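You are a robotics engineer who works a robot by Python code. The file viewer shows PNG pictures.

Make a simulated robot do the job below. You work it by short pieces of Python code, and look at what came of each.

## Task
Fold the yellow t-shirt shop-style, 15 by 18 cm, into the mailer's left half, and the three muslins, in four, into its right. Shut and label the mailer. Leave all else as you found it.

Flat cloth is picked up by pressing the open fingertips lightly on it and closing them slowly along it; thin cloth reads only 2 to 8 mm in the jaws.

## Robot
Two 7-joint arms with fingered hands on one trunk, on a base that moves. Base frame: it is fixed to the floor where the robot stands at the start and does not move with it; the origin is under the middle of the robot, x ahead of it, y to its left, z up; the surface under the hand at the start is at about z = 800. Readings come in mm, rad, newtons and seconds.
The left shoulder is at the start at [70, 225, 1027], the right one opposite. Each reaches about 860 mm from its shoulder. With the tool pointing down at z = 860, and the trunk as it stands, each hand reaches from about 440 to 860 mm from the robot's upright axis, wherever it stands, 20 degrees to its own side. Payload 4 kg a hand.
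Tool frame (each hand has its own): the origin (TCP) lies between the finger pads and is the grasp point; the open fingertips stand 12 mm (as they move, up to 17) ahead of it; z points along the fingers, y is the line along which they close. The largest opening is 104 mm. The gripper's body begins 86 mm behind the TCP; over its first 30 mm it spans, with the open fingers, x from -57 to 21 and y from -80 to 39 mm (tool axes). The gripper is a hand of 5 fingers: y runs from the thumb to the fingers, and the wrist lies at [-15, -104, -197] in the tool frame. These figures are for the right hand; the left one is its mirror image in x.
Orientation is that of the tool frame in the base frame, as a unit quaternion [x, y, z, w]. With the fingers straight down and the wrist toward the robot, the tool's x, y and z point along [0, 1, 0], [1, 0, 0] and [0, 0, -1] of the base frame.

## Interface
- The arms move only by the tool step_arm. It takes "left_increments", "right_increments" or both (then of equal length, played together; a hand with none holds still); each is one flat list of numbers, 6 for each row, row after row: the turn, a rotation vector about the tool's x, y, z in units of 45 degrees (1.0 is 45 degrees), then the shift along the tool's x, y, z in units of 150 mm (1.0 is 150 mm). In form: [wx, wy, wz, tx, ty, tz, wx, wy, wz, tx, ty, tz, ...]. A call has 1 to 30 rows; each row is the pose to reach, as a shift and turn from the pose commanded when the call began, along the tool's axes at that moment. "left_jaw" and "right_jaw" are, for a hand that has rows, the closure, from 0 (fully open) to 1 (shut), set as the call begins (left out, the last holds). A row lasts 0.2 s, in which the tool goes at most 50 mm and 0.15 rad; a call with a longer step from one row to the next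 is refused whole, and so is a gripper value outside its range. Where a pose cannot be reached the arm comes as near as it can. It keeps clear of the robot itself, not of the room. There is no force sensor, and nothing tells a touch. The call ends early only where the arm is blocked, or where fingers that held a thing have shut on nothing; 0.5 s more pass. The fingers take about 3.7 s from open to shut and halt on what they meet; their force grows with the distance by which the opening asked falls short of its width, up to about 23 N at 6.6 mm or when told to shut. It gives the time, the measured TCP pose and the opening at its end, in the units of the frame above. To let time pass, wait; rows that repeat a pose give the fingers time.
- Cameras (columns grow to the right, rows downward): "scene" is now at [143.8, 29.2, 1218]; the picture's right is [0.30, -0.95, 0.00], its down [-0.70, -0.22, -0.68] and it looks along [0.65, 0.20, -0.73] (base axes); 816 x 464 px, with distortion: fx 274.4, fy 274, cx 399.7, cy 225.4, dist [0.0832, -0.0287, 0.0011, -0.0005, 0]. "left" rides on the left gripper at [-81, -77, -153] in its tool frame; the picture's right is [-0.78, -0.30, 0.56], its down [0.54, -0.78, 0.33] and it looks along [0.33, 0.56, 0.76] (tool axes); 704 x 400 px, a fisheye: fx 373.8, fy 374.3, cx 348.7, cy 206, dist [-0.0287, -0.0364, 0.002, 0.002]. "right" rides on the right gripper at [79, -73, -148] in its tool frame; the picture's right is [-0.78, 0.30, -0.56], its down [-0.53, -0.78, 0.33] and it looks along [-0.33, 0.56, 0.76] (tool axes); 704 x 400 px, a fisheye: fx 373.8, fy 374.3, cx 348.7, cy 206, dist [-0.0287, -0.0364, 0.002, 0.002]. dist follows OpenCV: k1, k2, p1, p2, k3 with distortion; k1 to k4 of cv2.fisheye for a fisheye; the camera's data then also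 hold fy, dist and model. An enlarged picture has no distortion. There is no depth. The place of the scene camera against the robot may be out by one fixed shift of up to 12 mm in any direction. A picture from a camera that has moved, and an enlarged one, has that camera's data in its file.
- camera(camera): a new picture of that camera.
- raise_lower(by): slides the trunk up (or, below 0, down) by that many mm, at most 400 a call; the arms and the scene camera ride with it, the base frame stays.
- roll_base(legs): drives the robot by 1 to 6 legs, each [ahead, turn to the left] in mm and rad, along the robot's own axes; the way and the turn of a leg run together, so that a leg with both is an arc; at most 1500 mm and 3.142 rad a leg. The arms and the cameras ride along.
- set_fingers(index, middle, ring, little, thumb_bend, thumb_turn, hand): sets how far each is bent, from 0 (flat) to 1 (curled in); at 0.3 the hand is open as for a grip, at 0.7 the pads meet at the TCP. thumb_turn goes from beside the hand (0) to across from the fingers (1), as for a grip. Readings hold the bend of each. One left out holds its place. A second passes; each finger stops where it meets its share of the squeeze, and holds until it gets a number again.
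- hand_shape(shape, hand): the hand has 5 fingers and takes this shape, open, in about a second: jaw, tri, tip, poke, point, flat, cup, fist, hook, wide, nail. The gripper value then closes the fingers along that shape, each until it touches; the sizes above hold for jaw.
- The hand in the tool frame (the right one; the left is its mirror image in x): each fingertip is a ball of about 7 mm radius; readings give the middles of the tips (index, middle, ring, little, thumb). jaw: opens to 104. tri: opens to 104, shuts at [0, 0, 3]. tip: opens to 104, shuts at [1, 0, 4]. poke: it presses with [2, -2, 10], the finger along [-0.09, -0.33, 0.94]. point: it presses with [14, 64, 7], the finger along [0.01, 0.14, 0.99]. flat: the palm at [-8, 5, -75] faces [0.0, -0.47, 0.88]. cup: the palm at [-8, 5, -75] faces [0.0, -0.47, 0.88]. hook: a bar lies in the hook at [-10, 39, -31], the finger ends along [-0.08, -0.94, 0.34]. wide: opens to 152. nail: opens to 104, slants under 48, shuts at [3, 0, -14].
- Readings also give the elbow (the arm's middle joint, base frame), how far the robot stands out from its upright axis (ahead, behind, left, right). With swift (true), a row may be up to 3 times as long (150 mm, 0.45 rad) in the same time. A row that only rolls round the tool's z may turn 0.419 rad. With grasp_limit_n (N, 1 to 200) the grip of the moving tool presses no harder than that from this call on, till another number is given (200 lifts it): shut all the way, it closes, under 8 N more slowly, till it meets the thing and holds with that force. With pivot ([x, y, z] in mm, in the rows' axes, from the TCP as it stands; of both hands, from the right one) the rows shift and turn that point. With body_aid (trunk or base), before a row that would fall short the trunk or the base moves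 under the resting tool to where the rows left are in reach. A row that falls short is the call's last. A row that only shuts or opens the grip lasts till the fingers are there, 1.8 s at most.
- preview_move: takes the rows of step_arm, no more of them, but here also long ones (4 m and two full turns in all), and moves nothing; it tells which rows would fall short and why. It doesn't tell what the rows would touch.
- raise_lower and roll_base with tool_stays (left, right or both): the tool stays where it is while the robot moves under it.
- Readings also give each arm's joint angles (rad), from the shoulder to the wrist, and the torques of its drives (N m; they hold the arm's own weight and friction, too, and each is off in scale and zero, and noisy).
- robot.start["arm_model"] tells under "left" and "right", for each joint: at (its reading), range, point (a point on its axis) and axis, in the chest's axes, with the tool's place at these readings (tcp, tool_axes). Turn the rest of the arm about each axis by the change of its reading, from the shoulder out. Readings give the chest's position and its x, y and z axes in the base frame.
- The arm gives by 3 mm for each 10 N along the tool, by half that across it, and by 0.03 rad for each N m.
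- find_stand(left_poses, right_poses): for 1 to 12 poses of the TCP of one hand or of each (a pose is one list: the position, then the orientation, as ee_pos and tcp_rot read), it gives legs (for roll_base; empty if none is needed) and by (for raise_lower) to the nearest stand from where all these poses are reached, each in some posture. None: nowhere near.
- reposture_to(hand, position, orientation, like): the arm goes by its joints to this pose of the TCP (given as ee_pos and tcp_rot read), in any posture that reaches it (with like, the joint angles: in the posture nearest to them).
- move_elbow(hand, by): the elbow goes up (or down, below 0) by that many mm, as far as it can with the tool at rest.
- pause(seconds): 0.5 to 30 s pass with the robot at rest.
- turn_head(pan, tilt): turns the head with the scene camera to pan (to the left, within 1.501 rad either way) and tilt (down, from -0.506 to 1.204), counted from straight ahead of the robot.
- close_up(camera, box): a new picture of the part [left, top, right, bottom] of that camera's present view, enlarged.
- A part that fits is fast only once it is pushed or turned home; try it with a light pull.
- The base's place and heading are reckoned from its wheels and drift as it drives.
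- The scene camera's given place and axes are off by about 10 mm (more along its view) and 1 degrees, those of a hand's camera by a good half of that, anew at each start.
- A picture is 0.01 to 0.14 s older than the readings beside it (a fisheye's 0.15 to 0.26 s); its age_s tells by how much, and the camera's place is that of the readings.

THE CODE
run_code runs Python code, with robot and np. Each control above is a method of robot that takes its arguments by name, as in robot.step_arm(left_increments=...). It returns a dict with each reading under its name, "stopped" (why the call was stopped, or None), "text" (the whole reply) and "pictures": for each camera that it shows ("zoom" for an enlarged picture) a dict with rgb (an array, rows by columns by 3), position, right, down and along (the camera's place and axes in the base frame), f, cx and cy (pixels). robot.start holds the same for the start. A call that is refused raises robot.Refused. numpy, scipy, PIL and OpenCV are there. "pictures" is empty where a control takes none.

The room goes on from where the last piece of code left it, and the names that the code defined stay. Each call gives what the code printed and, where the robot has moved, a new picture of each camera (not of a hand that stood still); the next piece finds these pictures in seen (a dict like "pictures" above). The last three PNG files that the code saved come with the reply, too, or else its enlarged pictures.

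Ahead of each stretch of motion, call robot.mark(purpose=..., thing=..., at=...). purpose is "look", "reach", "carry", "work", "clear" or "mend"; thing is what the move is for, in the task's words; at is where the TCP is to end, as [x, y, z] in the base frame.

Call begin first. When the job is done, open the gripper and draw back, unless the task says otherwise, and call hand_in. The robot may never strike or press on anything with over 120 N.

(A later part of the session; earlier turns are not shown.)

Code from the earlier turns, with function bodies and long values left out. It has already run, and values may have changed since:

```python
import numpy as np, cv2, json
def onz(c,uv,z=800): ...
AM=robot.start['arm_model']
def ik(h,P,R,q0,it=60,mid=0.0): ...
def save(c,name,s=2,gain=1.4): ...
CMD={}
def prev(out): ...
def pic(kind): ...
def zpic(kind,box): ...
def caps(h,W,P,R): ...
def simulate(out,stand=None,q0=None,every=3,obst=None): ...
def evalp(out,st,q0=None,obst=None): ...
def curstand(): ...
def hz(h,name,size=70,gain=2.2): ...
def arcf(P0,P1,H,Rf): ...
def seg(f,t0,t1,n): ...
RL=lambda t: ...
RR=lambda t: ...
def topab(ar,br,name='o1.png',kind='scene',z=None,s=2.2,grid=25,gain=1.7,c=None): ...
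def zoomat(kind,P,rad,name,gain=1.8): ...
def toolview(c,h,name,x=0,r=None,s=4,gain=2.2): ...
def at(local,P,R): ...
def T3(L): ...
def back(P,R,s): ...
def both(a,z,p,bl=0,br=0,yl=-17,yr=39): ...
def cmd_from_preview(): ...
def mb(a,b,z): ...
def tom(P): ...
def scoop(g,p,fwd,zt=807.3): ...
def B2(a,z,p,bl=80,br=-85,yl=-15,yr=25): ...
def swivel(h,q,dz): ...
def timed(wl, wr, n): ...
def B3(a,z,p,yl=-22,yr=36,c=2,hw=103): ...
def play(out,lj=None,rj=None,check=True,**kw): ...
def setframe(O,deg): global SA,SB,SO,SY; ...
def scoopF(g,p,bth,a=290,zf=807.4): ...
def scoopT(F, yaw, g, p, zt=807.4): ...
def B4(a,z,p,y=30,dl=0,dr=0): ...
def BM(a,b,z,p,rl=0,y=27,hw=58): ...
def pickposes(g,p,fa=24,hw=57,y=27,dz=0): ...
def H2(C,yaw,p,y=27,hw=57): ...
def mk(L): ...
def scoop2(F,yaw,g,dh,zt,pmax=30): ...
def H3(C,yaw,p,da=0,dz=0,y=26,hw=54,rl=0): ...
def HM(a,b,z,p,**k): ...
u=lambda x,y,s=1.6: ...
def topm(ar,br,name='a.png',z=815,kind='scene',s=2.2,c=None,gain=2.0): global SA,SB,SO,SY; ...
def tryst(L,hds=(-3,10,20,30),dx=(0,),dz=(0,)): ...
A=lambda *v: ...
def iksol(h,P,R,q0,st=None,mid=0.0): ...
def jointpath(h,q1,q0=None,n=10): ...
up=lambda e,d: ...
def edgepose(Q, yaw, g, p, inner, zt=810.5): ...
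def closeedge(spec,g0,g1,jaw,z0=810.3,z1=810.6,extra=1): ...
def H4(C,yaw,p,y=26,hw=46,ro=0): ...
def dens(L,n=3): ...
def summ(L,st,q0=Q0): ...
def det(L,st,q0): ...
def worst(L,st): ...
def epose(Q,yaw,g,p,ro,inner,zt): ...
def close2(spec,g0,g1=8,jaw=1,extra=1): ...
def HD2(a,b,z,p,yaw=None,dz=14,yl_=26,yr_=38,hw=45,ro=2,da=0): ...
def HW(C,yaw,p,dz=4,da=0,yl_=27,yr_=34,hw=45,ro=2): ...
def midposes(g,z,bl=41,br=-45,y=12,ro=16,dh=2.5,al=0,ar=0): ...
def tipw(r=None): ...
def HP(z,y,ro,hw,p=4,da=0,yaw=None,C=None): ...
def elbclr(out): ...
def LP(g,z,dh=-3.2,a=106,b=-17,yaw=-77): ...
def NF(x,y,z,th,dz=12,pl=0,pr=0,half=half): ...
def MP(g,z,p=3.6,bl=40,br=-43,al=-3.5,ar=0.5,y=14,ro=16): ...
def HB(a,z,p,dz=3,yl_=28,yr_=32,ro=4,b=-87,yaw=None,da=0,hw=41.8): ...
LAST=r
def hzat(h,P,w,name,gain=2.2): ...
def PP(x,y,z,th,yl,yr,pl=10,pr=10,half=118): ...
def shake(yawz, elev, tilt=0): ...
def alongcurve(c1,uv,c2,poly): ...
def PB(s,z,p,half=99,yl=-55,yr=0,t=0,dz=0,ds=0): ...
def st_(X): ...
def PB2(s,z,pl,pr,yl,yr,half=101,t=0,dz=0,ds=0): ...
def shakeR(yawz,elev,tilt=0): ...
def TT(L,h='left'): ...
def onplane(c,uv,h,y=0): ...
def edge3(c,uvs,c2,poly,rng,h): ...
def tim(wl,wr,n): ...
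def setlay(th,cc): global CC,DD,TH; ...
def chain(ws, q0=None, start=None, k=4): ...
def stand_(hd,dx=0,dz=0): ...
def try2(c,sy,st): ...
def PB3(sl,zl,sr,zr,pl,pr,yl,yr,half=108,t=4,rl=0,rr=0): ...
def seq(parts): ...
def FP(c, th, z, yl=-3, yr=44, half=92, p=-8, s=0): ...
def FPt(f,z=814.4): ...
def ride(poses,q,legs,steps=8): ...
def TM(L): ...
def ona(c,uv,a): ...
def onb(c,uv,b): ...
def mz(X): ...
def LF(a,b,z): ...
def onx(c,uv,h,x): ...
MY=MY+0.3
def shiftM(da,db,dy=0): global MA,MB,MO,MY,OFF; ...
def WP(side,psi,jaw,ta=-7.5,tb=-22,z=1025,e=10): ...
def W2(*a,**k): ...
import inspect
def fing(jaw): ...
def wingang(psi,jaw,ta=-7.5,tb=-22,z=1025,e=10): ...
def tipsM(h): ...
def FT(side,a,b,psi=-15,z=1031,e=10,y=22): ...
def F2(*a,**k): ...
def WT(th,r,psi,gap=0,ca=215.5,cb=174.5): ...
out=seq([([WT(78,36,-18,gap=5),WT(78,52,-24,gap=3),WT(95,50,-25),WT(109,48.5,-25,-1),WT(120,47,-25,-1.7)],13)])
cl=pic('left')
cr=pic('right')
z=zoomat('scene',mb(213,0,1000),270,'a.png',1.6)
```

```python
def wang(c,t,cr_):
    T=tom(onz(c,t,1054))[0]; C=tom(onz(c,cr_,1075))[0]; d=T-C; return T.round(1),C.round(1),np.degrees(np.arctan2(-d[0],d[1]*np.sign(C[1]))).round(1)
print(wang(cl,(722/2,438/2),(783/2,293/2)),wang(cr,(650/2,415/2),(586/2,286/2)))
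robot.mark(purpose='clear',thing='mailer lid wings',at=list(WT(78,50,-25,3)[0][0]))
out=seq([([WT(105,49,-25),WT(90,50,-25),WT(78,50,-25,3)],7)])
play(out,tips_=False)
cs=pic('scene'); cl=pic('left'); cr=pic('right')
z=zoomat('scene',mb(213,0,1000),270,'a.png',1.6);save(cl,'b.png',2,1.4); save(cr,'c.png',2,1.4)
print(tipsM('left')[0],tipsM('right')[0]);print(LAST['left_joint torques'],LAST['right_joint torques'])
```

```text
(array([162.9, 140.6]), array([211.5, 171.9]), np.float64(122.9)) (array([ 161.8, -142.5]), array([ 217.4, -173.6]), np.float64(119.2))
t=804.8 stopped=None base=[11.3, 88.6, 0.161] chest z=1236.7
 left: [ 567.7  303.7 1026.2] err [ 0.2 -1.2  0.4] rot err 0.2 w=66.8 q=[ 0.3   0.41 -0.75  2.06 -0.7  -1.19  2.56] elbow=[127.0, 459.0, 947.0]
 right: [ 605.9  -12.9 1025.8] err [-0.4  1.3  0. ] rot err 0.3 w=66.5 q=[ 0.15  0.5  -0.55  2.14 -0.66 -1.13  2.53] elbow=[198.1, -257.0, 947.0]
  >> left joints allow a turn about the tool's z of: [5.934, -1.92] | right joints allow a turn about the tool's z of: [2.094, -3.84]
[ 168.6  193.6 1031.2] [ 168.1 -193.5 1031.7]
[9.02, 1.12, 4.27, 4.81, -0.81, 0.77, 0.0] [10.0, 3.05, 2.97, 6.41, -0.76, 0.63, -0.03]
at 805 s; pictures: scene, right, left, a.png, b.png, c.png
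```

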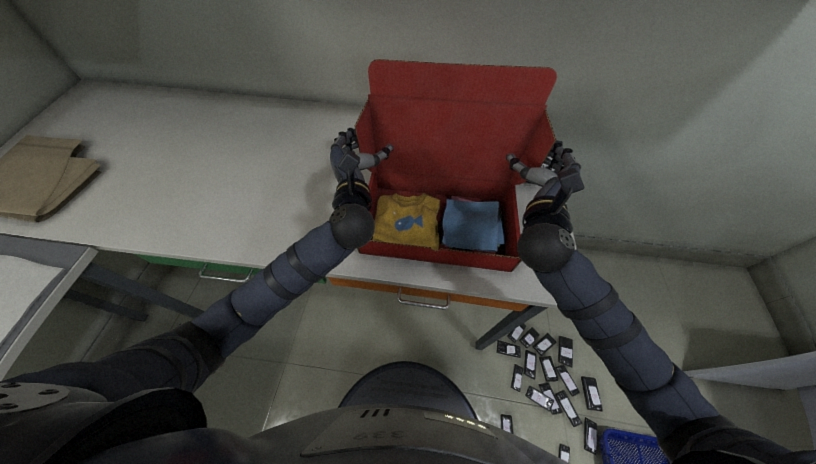

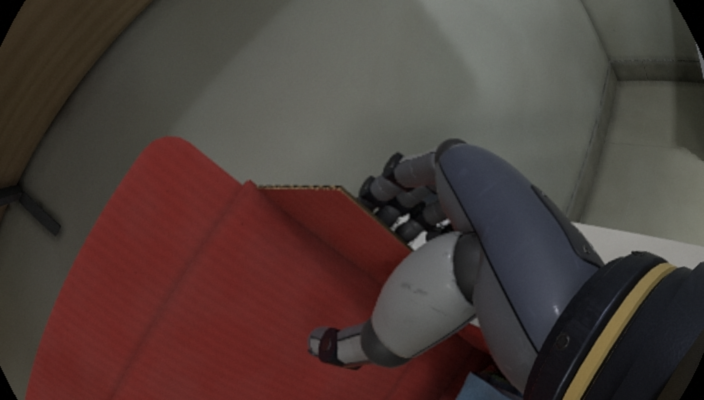

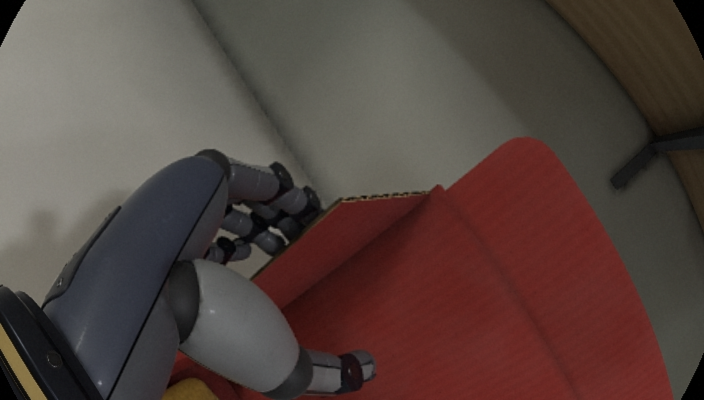

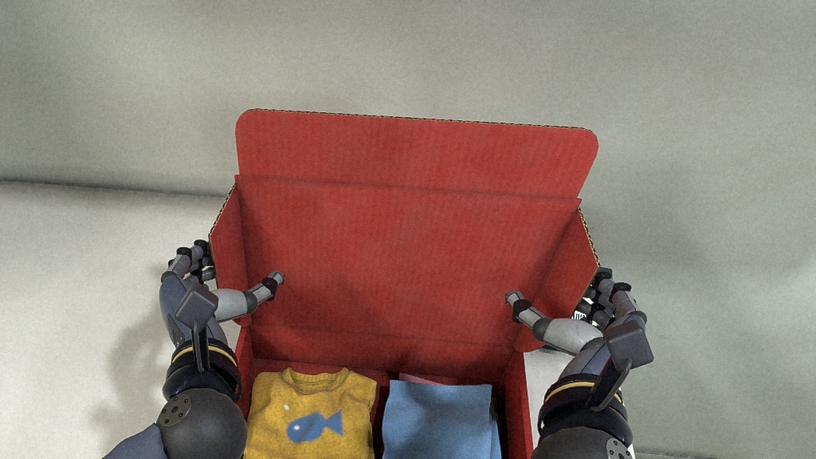

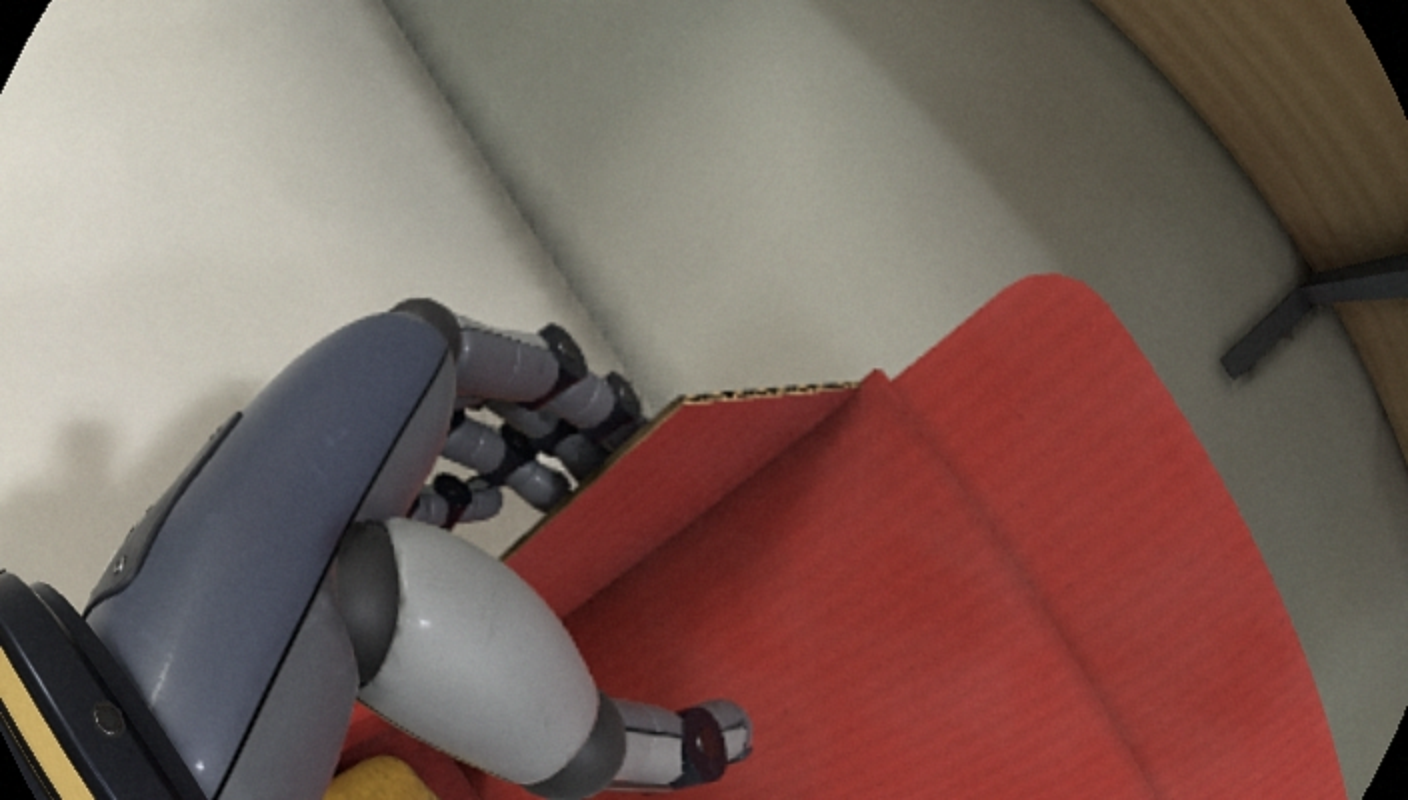

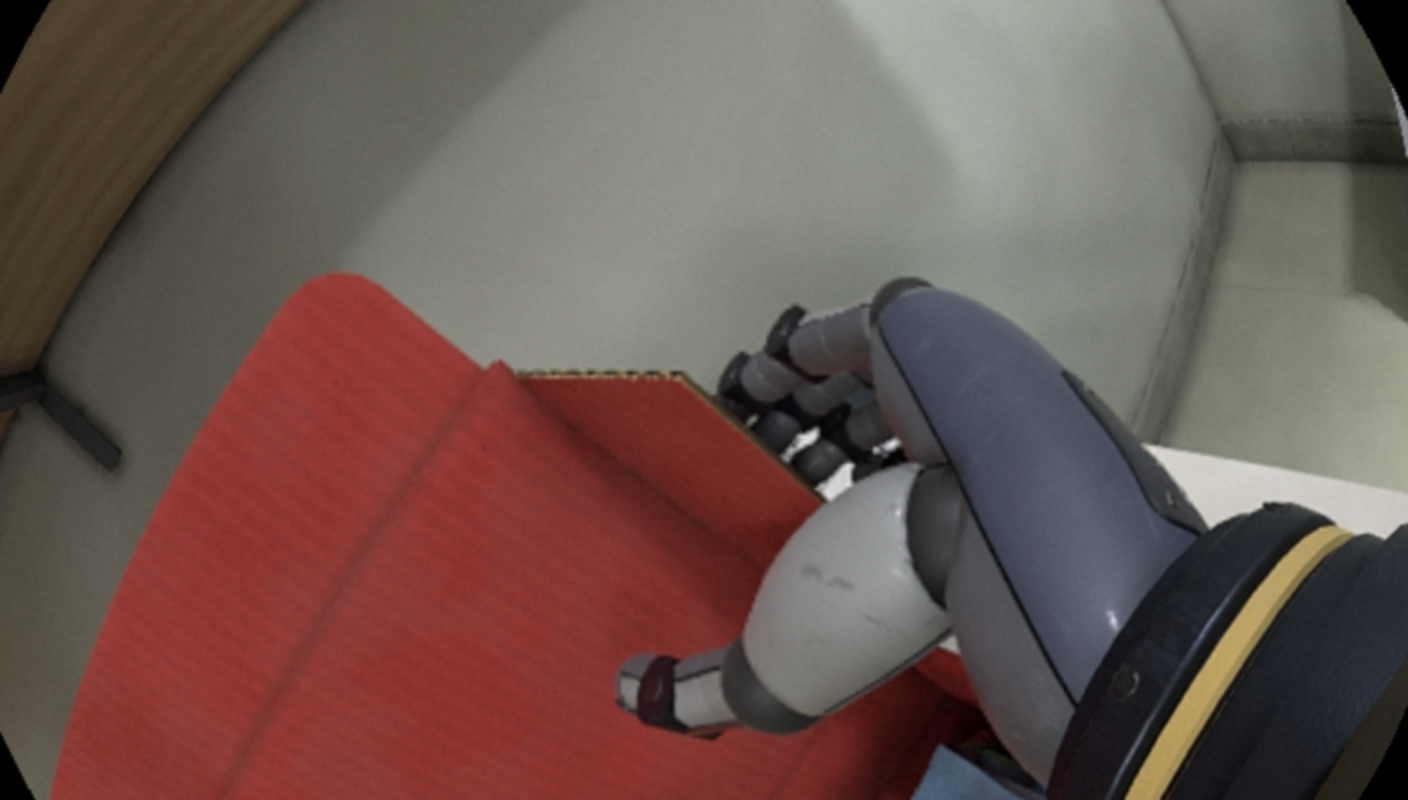

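```python
print(wang(cl,(682/2,401/2),(859/2,384/2)),wang(cr,(682/2,376/2),(518/2,375/2)))
zoomat('scene',mb(170,185,1020),45,'a.png',1.8); zoomat('scene',mb(170,-185,1020),45,'b.png',1.8)
print(LAST['left_fingertips'],LAST['right_fingertips'])
```

```text
(array([154.5, 191.5]), array([214.5, 174.7]), np.float64(74.3)) (array([ 154.5, -193.7]), array([ 212.5, -174. ]), np.float64(71.3))
[[-5.9, 39.9, 4.0], [10.9, 39.4, 2.8], [26.8, 41.9, -0.1], [41.8, 43.3, -12.3], [-0.2, -42.1, 2.8]] [[6.8, 39.8, 3.7], [-11.3, 41.1, 4.2], [-27.1, 42.5, -0.1], [-41.8, 43.1, -13.0], [-0.3, -42.2, 3.4]]
at 805 s; pictures: a.png, b.png
```

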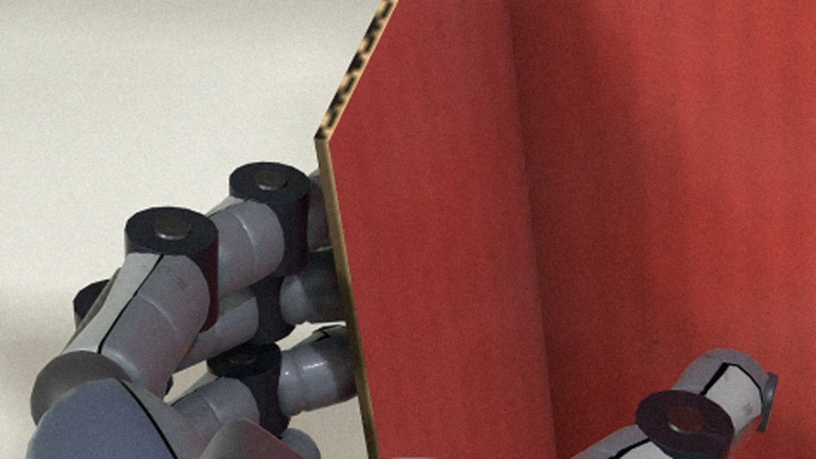

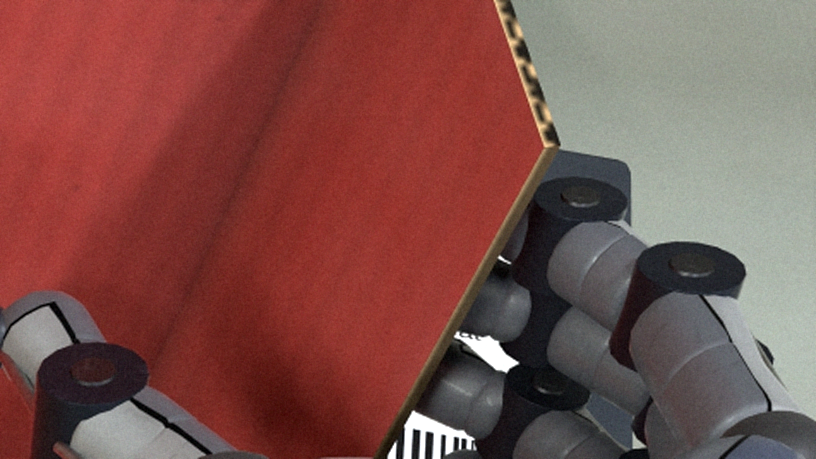

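```python
out=seq([([WT(66,50,-29,3),WT(54,50,-33,3)],5)])
play(out,tips_=False)
cs=pic('scene'); cl=pic('left'); cr=pic('right')
z=zoomat('scene',mb(213,0,1000),270,'a.png',1.6);save(cl,'b.png',2,1.4); save(cr,'c.png',2,1.4)
print(tipsM('left')[0],tipsM('right')[0]);print(LAST['left_joint torques'],LAST['right_joint torques'])
```

```text
t=806.2 stopped=None base=[11.2, 88.6, 0.161] chest z=1236.9
 left: [ 572.8  325.  1025.8] err [-0.3 -1.2  0. ] rot err 0.1 w=67.5 q=[ 0.3   0.56 -0.69  2.07 -0.53 -1.    2.57] elbow=[113.0, 504.0, 969.0]
 right: [ 616.3  -32.1 1025.8] err [-0.5  1.4  0. ] rot err 0.4 w=66.8 q=[ 0.13  0.67 -0.48  2.14 -0.49 -0.94  2.57] elbow=[199.0, -306.0, 977.0]
  >> left joints allow a turn about the tool's z of: [4.014, -2.269] | right joints allow a turn about the tool's z of: [2.094, -3.665]
[ 181.6  211.6 1031.4] [ 181.8 -211.1 1030.7]
[8.78, 5.05, 5.32, 5.11, -0.67, 0.56, -0.05] [10.17, 5.49, 4.45, 5.6, -0.6, 0.5, -0.05]
at 806 s; pictures: scene, right, left, a.png, b.png, c.png
```

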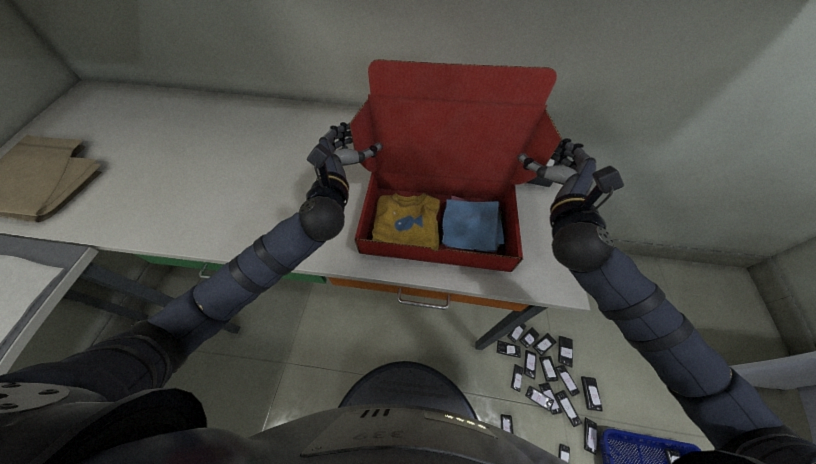

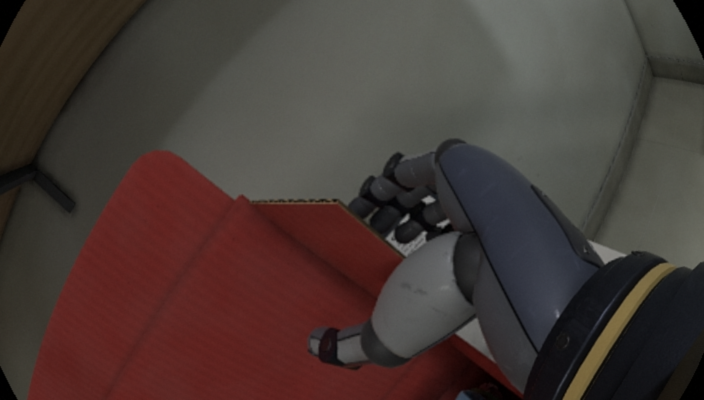

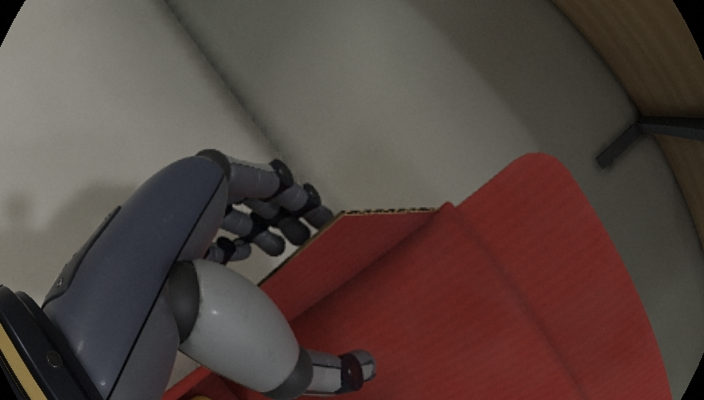

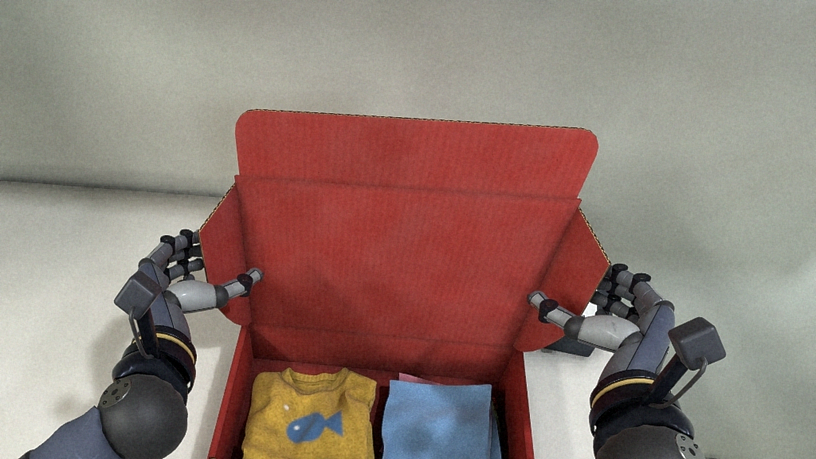

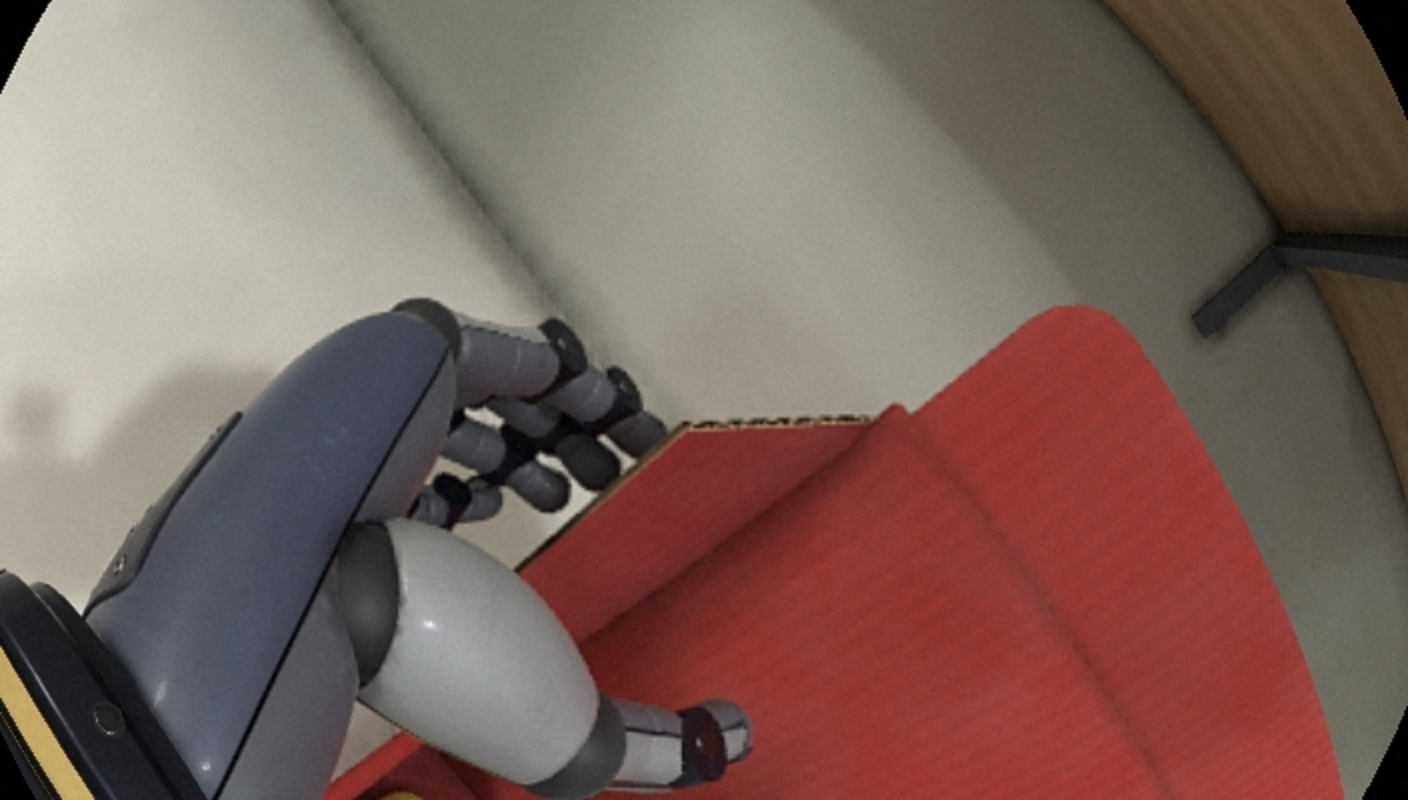

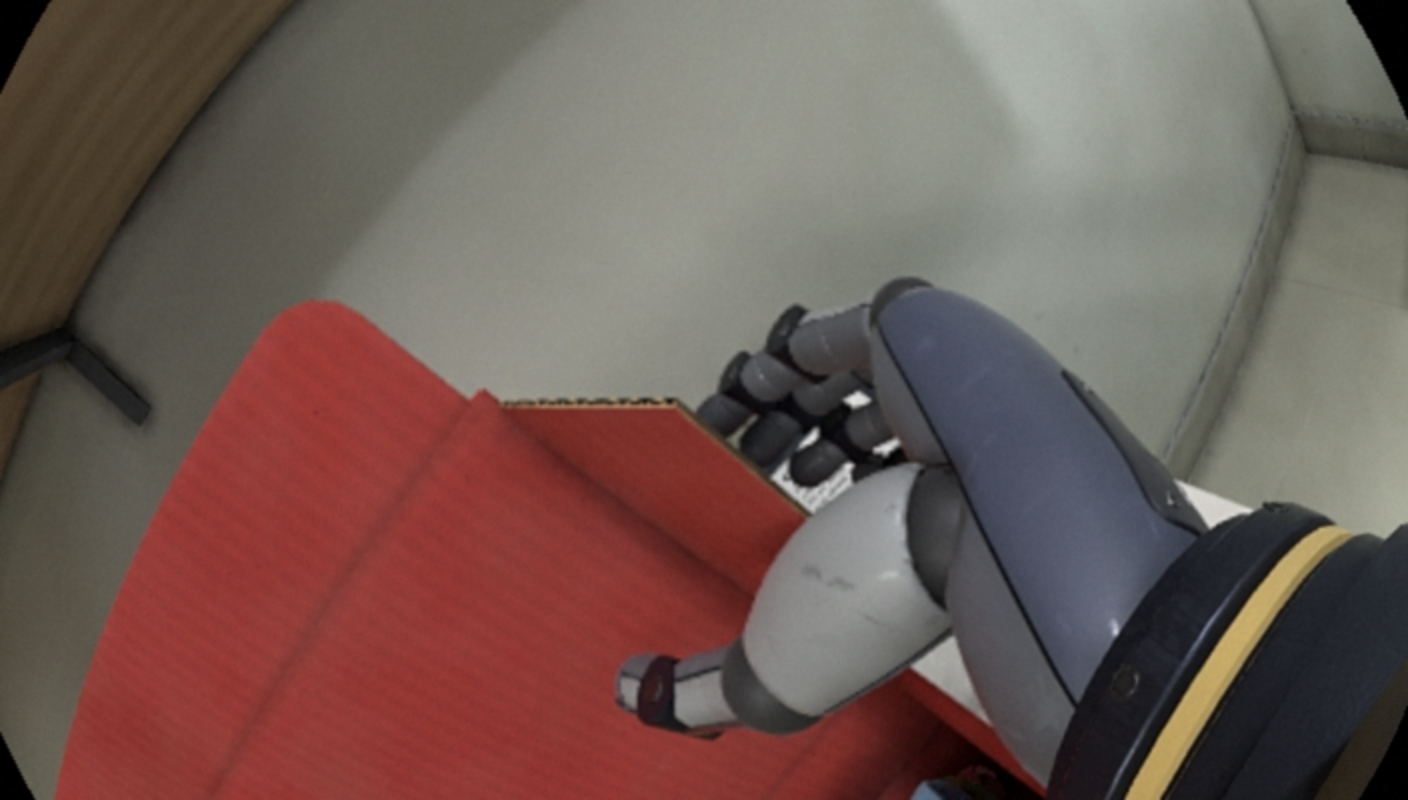

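```python
print(wang(cl,(687/2,427/2),(877/2,420/2)),wang(cr,(678/2,404/2),(502/2,404/2)))
zoomat('scene',mb(180,200,1020),45,'a.png',1.8); zoomat('scene',mb(180,-200,1020),45,'b.png',1.8); zoomat('scene',mb(200,185,905),60,'c.png',2.2)
print(tipsM('left'),tipsM('right'))
```

```text
(array([159.4, 204.2]), array([213.2, 174. ]), np.float64(60.7)) (array([ 158.8, -205.5]), array([ 216.3, -174.8]), np.float64(61.9))
[[ 181.6  211.6 1031.4]
 [ 177.1  212.6 1014.5]
 [ 173.7  217.7  999.3]
 [ 162.2  226.8  986.7]
 [ 134.3  143.2 1025.6]] [[ 181.8 -211.1 1030.7]
 [ 179.1 -212.9 1013.7]
 [ 174.  -217.8  998.9]
 [ 161.5 -226.6  986.6]
 [ 134.7 -142.5 1025.2]]
at 806 s; pictures: a.png, b.png, c.png
```

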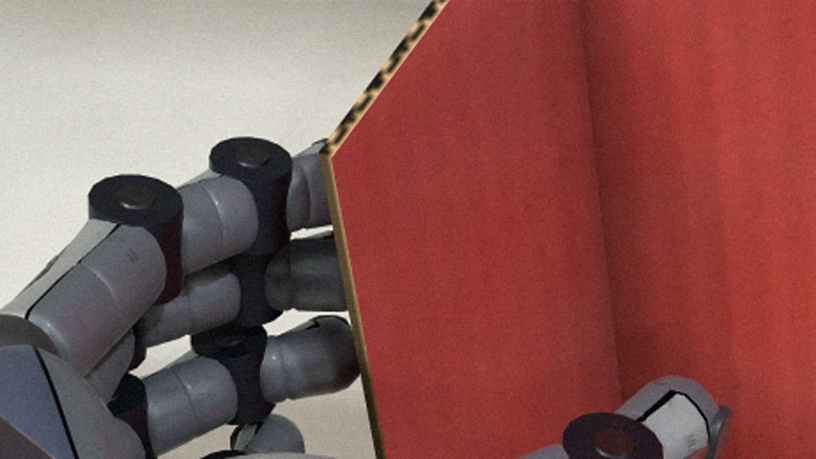

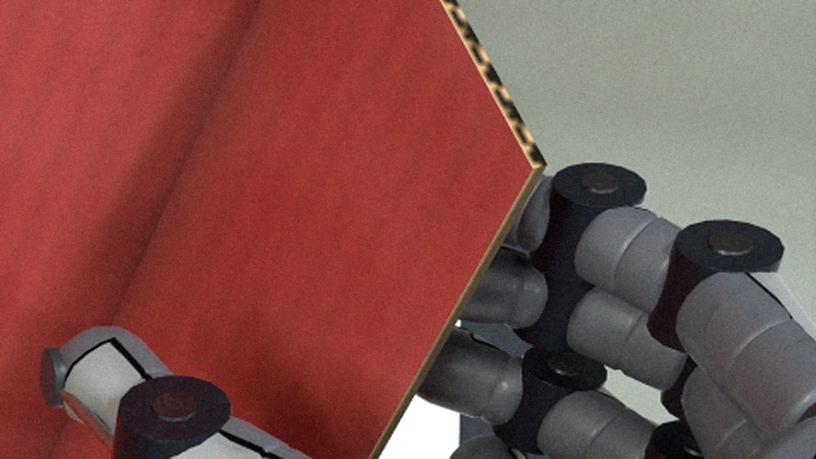

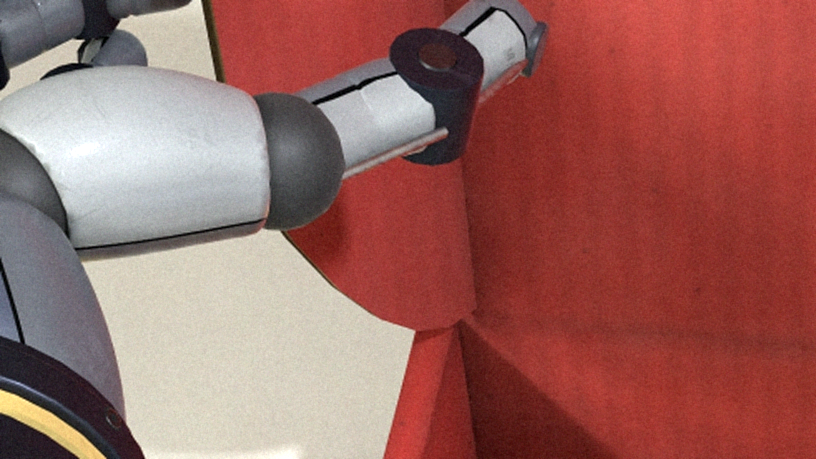

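```python
zl=zoomat('scene',mb(110,165,1030),55,'a.png',1.8); zr=zoomat('scene',mb(110,-165,1030),55,'b.png',1.8)
zz=zpic('left',[200,290,420,400]); save(zz,'c.png',1,1.6)
print(AM['left']['range'])
```

```text
[[-1.15192, 2.96706], [-0.40143, 2.56563], [-2.56563, 2.56563], [0.03491, 2.51327], [-2.86234, 2.86234], [-2.00713, 2.00713], [-3.00197, 3.00197]]
at 806 s; pictures: a.png, b.png, c.png
```

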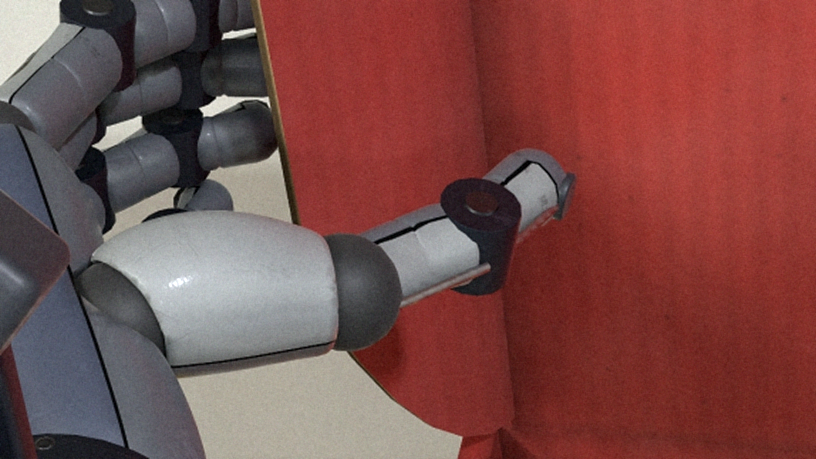

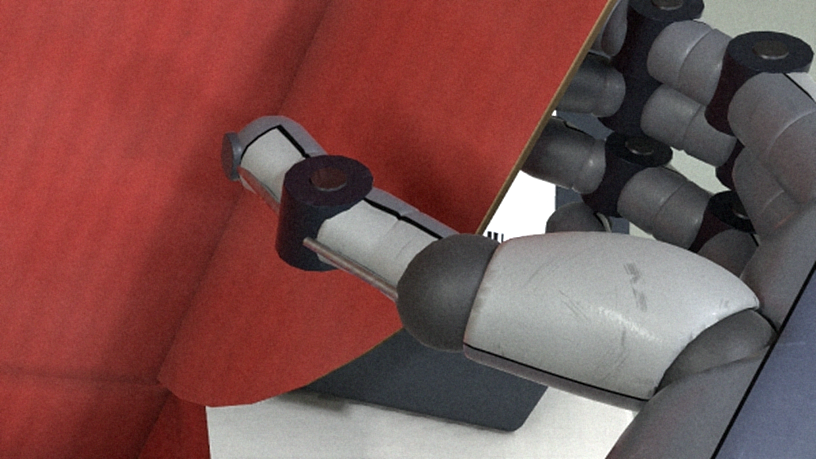

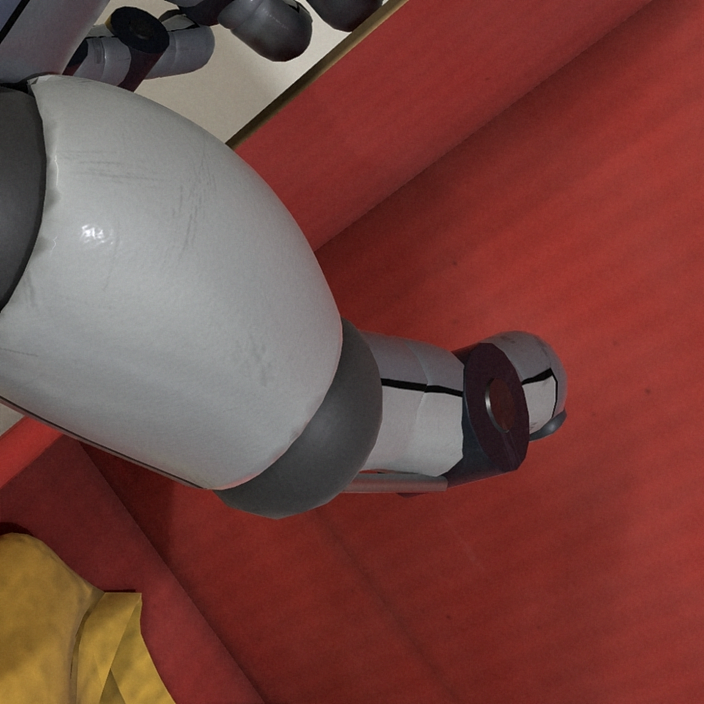

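```python
for c,h,L in ((zl,'left',[(533,183),(477,236),(345,292),(100,320)]),(zr,'right',[(272,152),(320,212),(455,292),(750,365)])):
    print([onx(c,uv,h,0) for uv in L],LAST[h+'_fingertips'][4])
print(onx(zz,(522,385),'left',0),onx(zz,(460,418),'left',0),onx(zz,(280,415),'left',0))
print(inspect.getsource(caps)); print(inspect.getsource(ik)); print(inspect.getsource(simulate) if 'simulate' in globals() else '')
# flap top edge
o=TM([('Ltop',[(cl,(1085/2,305/2)),(z,(252,110))]),('Rtop',[(cr,(320/2,301/2)),(z,(583,128))]),('Lc',[(cl,(897/2,405/2)),(z,(235,175))]),('Rc',[(cr,(484/2,390/2)),(z,(582,199))])])
```

```text
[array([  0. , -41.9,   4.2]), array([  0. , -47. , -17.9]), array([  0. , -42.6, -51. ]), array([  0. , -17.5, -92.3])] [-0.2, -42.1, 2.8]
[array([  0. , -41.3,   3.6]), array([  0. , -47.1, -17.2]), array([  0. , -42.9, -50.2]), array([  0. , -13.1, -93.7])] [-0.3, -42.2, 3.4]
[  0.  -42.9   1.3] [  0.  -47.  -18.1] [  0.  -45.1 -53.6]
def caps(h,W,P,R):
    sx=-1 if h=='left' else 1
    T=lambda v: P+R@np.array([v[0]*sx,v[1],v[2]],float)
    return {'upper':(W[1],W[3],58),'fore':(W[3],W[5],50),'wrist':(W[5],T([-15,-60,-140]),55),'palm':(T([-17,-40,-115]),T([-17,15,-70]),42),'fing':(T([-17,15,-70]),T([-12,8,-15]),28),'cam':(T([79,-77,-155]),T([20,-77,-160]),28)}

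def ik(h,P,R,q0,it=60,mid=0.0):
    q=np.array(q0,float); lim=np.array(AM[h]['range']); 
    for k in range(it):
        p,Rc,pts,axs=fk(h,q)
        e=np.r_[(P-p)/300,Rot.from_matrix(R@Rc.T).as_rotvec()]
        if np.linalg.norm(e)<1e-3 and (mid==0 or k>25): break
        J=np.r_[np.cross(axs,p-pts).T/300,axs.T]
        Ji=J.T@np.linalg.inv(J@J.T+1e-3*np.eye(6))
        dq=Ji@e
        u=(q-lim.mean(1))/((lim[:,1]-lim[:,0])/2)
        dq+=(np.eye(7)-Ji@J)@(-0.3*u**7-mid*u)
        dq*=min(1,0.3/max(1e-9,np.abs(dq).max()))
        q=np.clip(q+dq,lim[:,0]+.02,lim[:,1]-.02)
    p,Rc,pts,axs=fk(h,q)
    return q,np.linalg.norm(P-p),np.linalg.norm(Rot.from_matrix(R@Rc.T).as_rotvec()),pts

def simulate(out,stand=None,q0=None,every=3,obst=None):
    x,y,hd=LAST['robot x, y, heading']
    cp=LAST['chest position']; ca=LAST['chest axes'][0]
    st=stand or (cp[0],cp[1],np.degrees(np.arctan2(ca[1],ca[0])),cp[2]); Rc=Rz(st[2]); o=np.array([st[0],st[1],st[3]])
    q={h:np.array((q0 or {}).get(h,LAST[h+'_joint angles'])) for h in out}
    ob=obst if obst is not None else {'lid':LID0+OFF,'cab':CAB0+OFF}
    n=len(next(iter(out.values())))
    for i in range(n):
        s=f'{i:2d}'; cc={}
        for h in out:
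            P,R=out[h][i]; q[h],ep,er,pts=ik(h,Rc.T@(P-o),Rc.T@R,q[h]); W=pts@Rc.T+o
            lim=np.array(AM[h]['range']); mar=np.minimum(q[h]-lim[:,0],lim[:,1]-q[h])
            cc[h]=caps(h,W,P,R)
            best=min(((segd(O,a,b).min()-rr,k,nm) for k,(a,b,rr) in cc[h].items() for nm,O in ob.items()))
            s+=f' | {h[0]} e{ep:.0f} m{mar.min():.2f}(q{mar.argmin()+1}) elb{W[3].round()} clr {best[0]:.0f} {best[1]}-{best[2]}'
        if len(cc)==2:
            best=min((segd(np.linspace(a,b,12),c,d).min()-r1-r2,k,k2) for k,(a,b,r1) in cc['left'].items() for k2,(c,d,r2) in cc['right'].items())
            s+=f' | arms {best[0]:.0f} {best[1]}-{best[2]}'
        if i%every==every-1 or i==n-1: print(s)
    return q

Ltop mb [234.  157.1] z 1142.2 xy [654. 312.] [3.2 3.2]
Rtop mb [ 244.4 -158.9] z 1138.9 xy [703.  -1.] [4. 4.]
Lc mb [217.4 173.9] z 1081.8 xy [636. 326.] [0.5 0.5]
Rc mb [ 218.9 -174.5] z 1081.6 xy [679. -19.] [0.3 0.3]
at 806 s; pictures: none, as the robot has not moved
```

```python
def pm(X): X=np.array(X).ravel(); return np.r_[tom(X),X[2]].round(1)
for uv in ((914,413),(975,366),(1040,315)): print('L',pm(onb(cl,(uv[0]/2,uv[1]/2),168)))
for uv in ((470,399),(420,362),(356,313)): print('R',pm(onb(cr,(uv[0]/2,uv[1]/2),-168)))
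for uv in ((1150,350),(1250,515),(1340,780)): print('Ltop',pm(ona(cl,(uv[0]/2,uv[1]/2),218)))
for uv in ((255,350),(150,525),(60,785)): print('Rtop',pm(ona(cr,(uv[0]/2,uv[1]/2),218)))
for uv in ((270,110),(420,117),(570,127)): print('S',pm(ona(z,uv,218)))
print(pm(ona(z,(235,175),217)),pm(ona(z,(582,199),217)))
```

```text
L [ 223.2  168.  1082.5]
L [ 220.9  168.  1106.5]
L [ 217.1  168.  1131.1]
R [ 238.  -168.  1079.4]
R [ 233.2 -168.  1101.8]
R [ 228.3 -168.  1129.1]
Ltop [ 218.   139.9 1151.6]
Ltop [ 218.    77.  1152.5]
Ltop [ 218.   -70.3 1149.9]
Rtop [ 218.  -140.5 1149. ]
Rtop [ 218.   -69.3 1150.3]
Rtop [ 218.    85.2 1149.4]
S [ 218.   133.8 1149.6]
S [ 218.    -3.8 1151.2]
S [ 218.  -135.5 1150.2]
[ 217.   174.2 1082.5] [ 217.  -173.6 1082.6]
at 806 s; pictures: none, as the robot has not moved
```

```python
def HP(side,loc,a,b,z,psi,e,tilt=0):
    s=1 if side=='left' else -1; R=shake(MY+psi,e,tilt) if s==1 else shakeR(MY-psi,e,tilt)
    return (mb(a,s*b,z)-R@(np.array(loc,float)*[s,1,1]),R)
def H2(*a,**k): return HP('left',*a,**k),HP('right',*a,**k)
TH=[0,-42.1,3.1]; KN=[11,-46,-16]
CA,CZ=217.5,1083
def fk_edge(phi,e,psi=-30,b=146,gap=0):
    p=np.radians(phi); return H2(KN,CA-67*np.sin(p)+1.5*np.cos(p),b,CZ+67*np.cos(p)+1.5*np.sin(p)+gap,psi,e)
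def fk_tip(phi,r,e,psi=-30,b=139,gap=0):
    p=np.radians(phi); n_=9+gap; return H2(TH,CA-r*np.sin(p)+n_*np.cos(p),b,CZ+r*np.cos(p)+n_*np.sin(p),psi,e)
def thm(w): X=w[0][0]+w[0][1]@np.array(TH); return pm(X)
for w in (fk_edge(0,5),fk_edge(30,5),fk_edge(60,5),fk_edge(75,8),fk_edge(90,12),fk_tip(90,48,12),fk_tip(108,46.5,19),fk_tip(126,45,25)): print(thm(w))
A1=seq([([H2(TH,165,141,1105,-32,8),H2(TH,200,139,1166,-30,5),fk_edge(0,5,gap=8)],11)])
print(prev(A1)[:100]); print(evalp(A1,curstand()))
```

```text
[ 238.3  139.4 1159.3]
[ 204.6  139.4 1151.1]
[ 179.5  139.4 1127.1]
[ 172.8  139.2 1110. ]
[ 170.6  138.9 1091.3]
[ 169.5  139.  1092. ]
[ 170.5  139.  1077.2]
[ 175.8  139.  1063.8]
every row is in reach
left fingertips at the last pose, as now bent (base frame): [[694.0, 370.0, 11
({'left': [0, (0.42, 4), (-11, 'fing-lid')], 'right': [0, (0.35, 4), (-18, 'fing-lid')]}, (261, 'wrist-wrist'), {'left': array([ 0.58 ,  0.173, -0.381,  1.863, -0.331, -1.002,  2.082]), 'right': array([ 0.504,  0.292, -0.242,  1.95 , -0.241, -1.002,  2.043])})
at 806 s; pictures: scene
```

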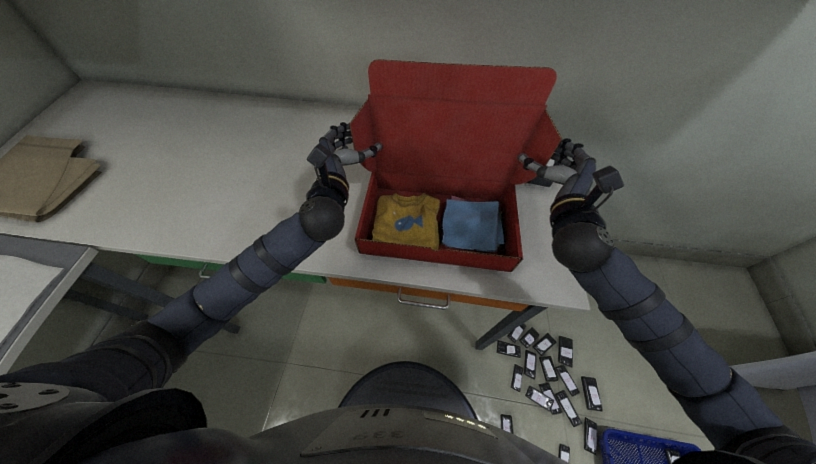

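```python
robot.mark(purpose='reach',thing='mailer tuck flap',at=list(A1['left'][-1][0]))
play(A1)
cs=pic('scene'); cl=pic('left'); cr=pic('right')
zl=zoomat('scene',mb(218,140,1150),45,'a.png',1.8); zz=zpic('left',[240,270,460,400]); save(zz,'b.png',1,1.6); zy=zpic('right',[250,260,470,400]); save(zy,'c.png',1,1.6)
print(tipsM('left')[4],tipsM('right')[4]);print(LAST['left_joint torques'],LAST['right_joint torques'])
```

```text
t=808.8 stopped=None base=[11.2, 88.6, 0.161] chest z=1236.8
 left: [ 674.2  333.6 1168.3] err [ 0.1 -1.   0.7] rot err 0.2 w=67.5 q=[ 0.73  0.41 -0.65  1.86 -0.29 -1.1   2.41] elbow=[236.0, 479.0, 1018.0]
 right: [ 717.1  -16.2 1167.1] err [ 0.1  1.3 -0.5] rot err 0.6 w=66.8 q=[ 0.61  0.55 -0.49  1.95 -0.22 -1.08  2.37] elbow=[319.0, -253.0, 1013.0]
  >> left joints allow a turn about the tool's z of: [4.014, -2.269] | right joints allow a turn about the tool's z of: [2.094, -3.665]
[ 238.   138.5 1168.4] [ 238.6 -137.9 1166.8]
[13.37, 1.89, 5.75, 4.25, -0.7, 0.67, -0.07] [15.53, 3.58, 4.72, 4.88, -0.69, 0.82, 0.0]
at 809 s; pictures: scene, right, left, a.png, b.png, c.png
```

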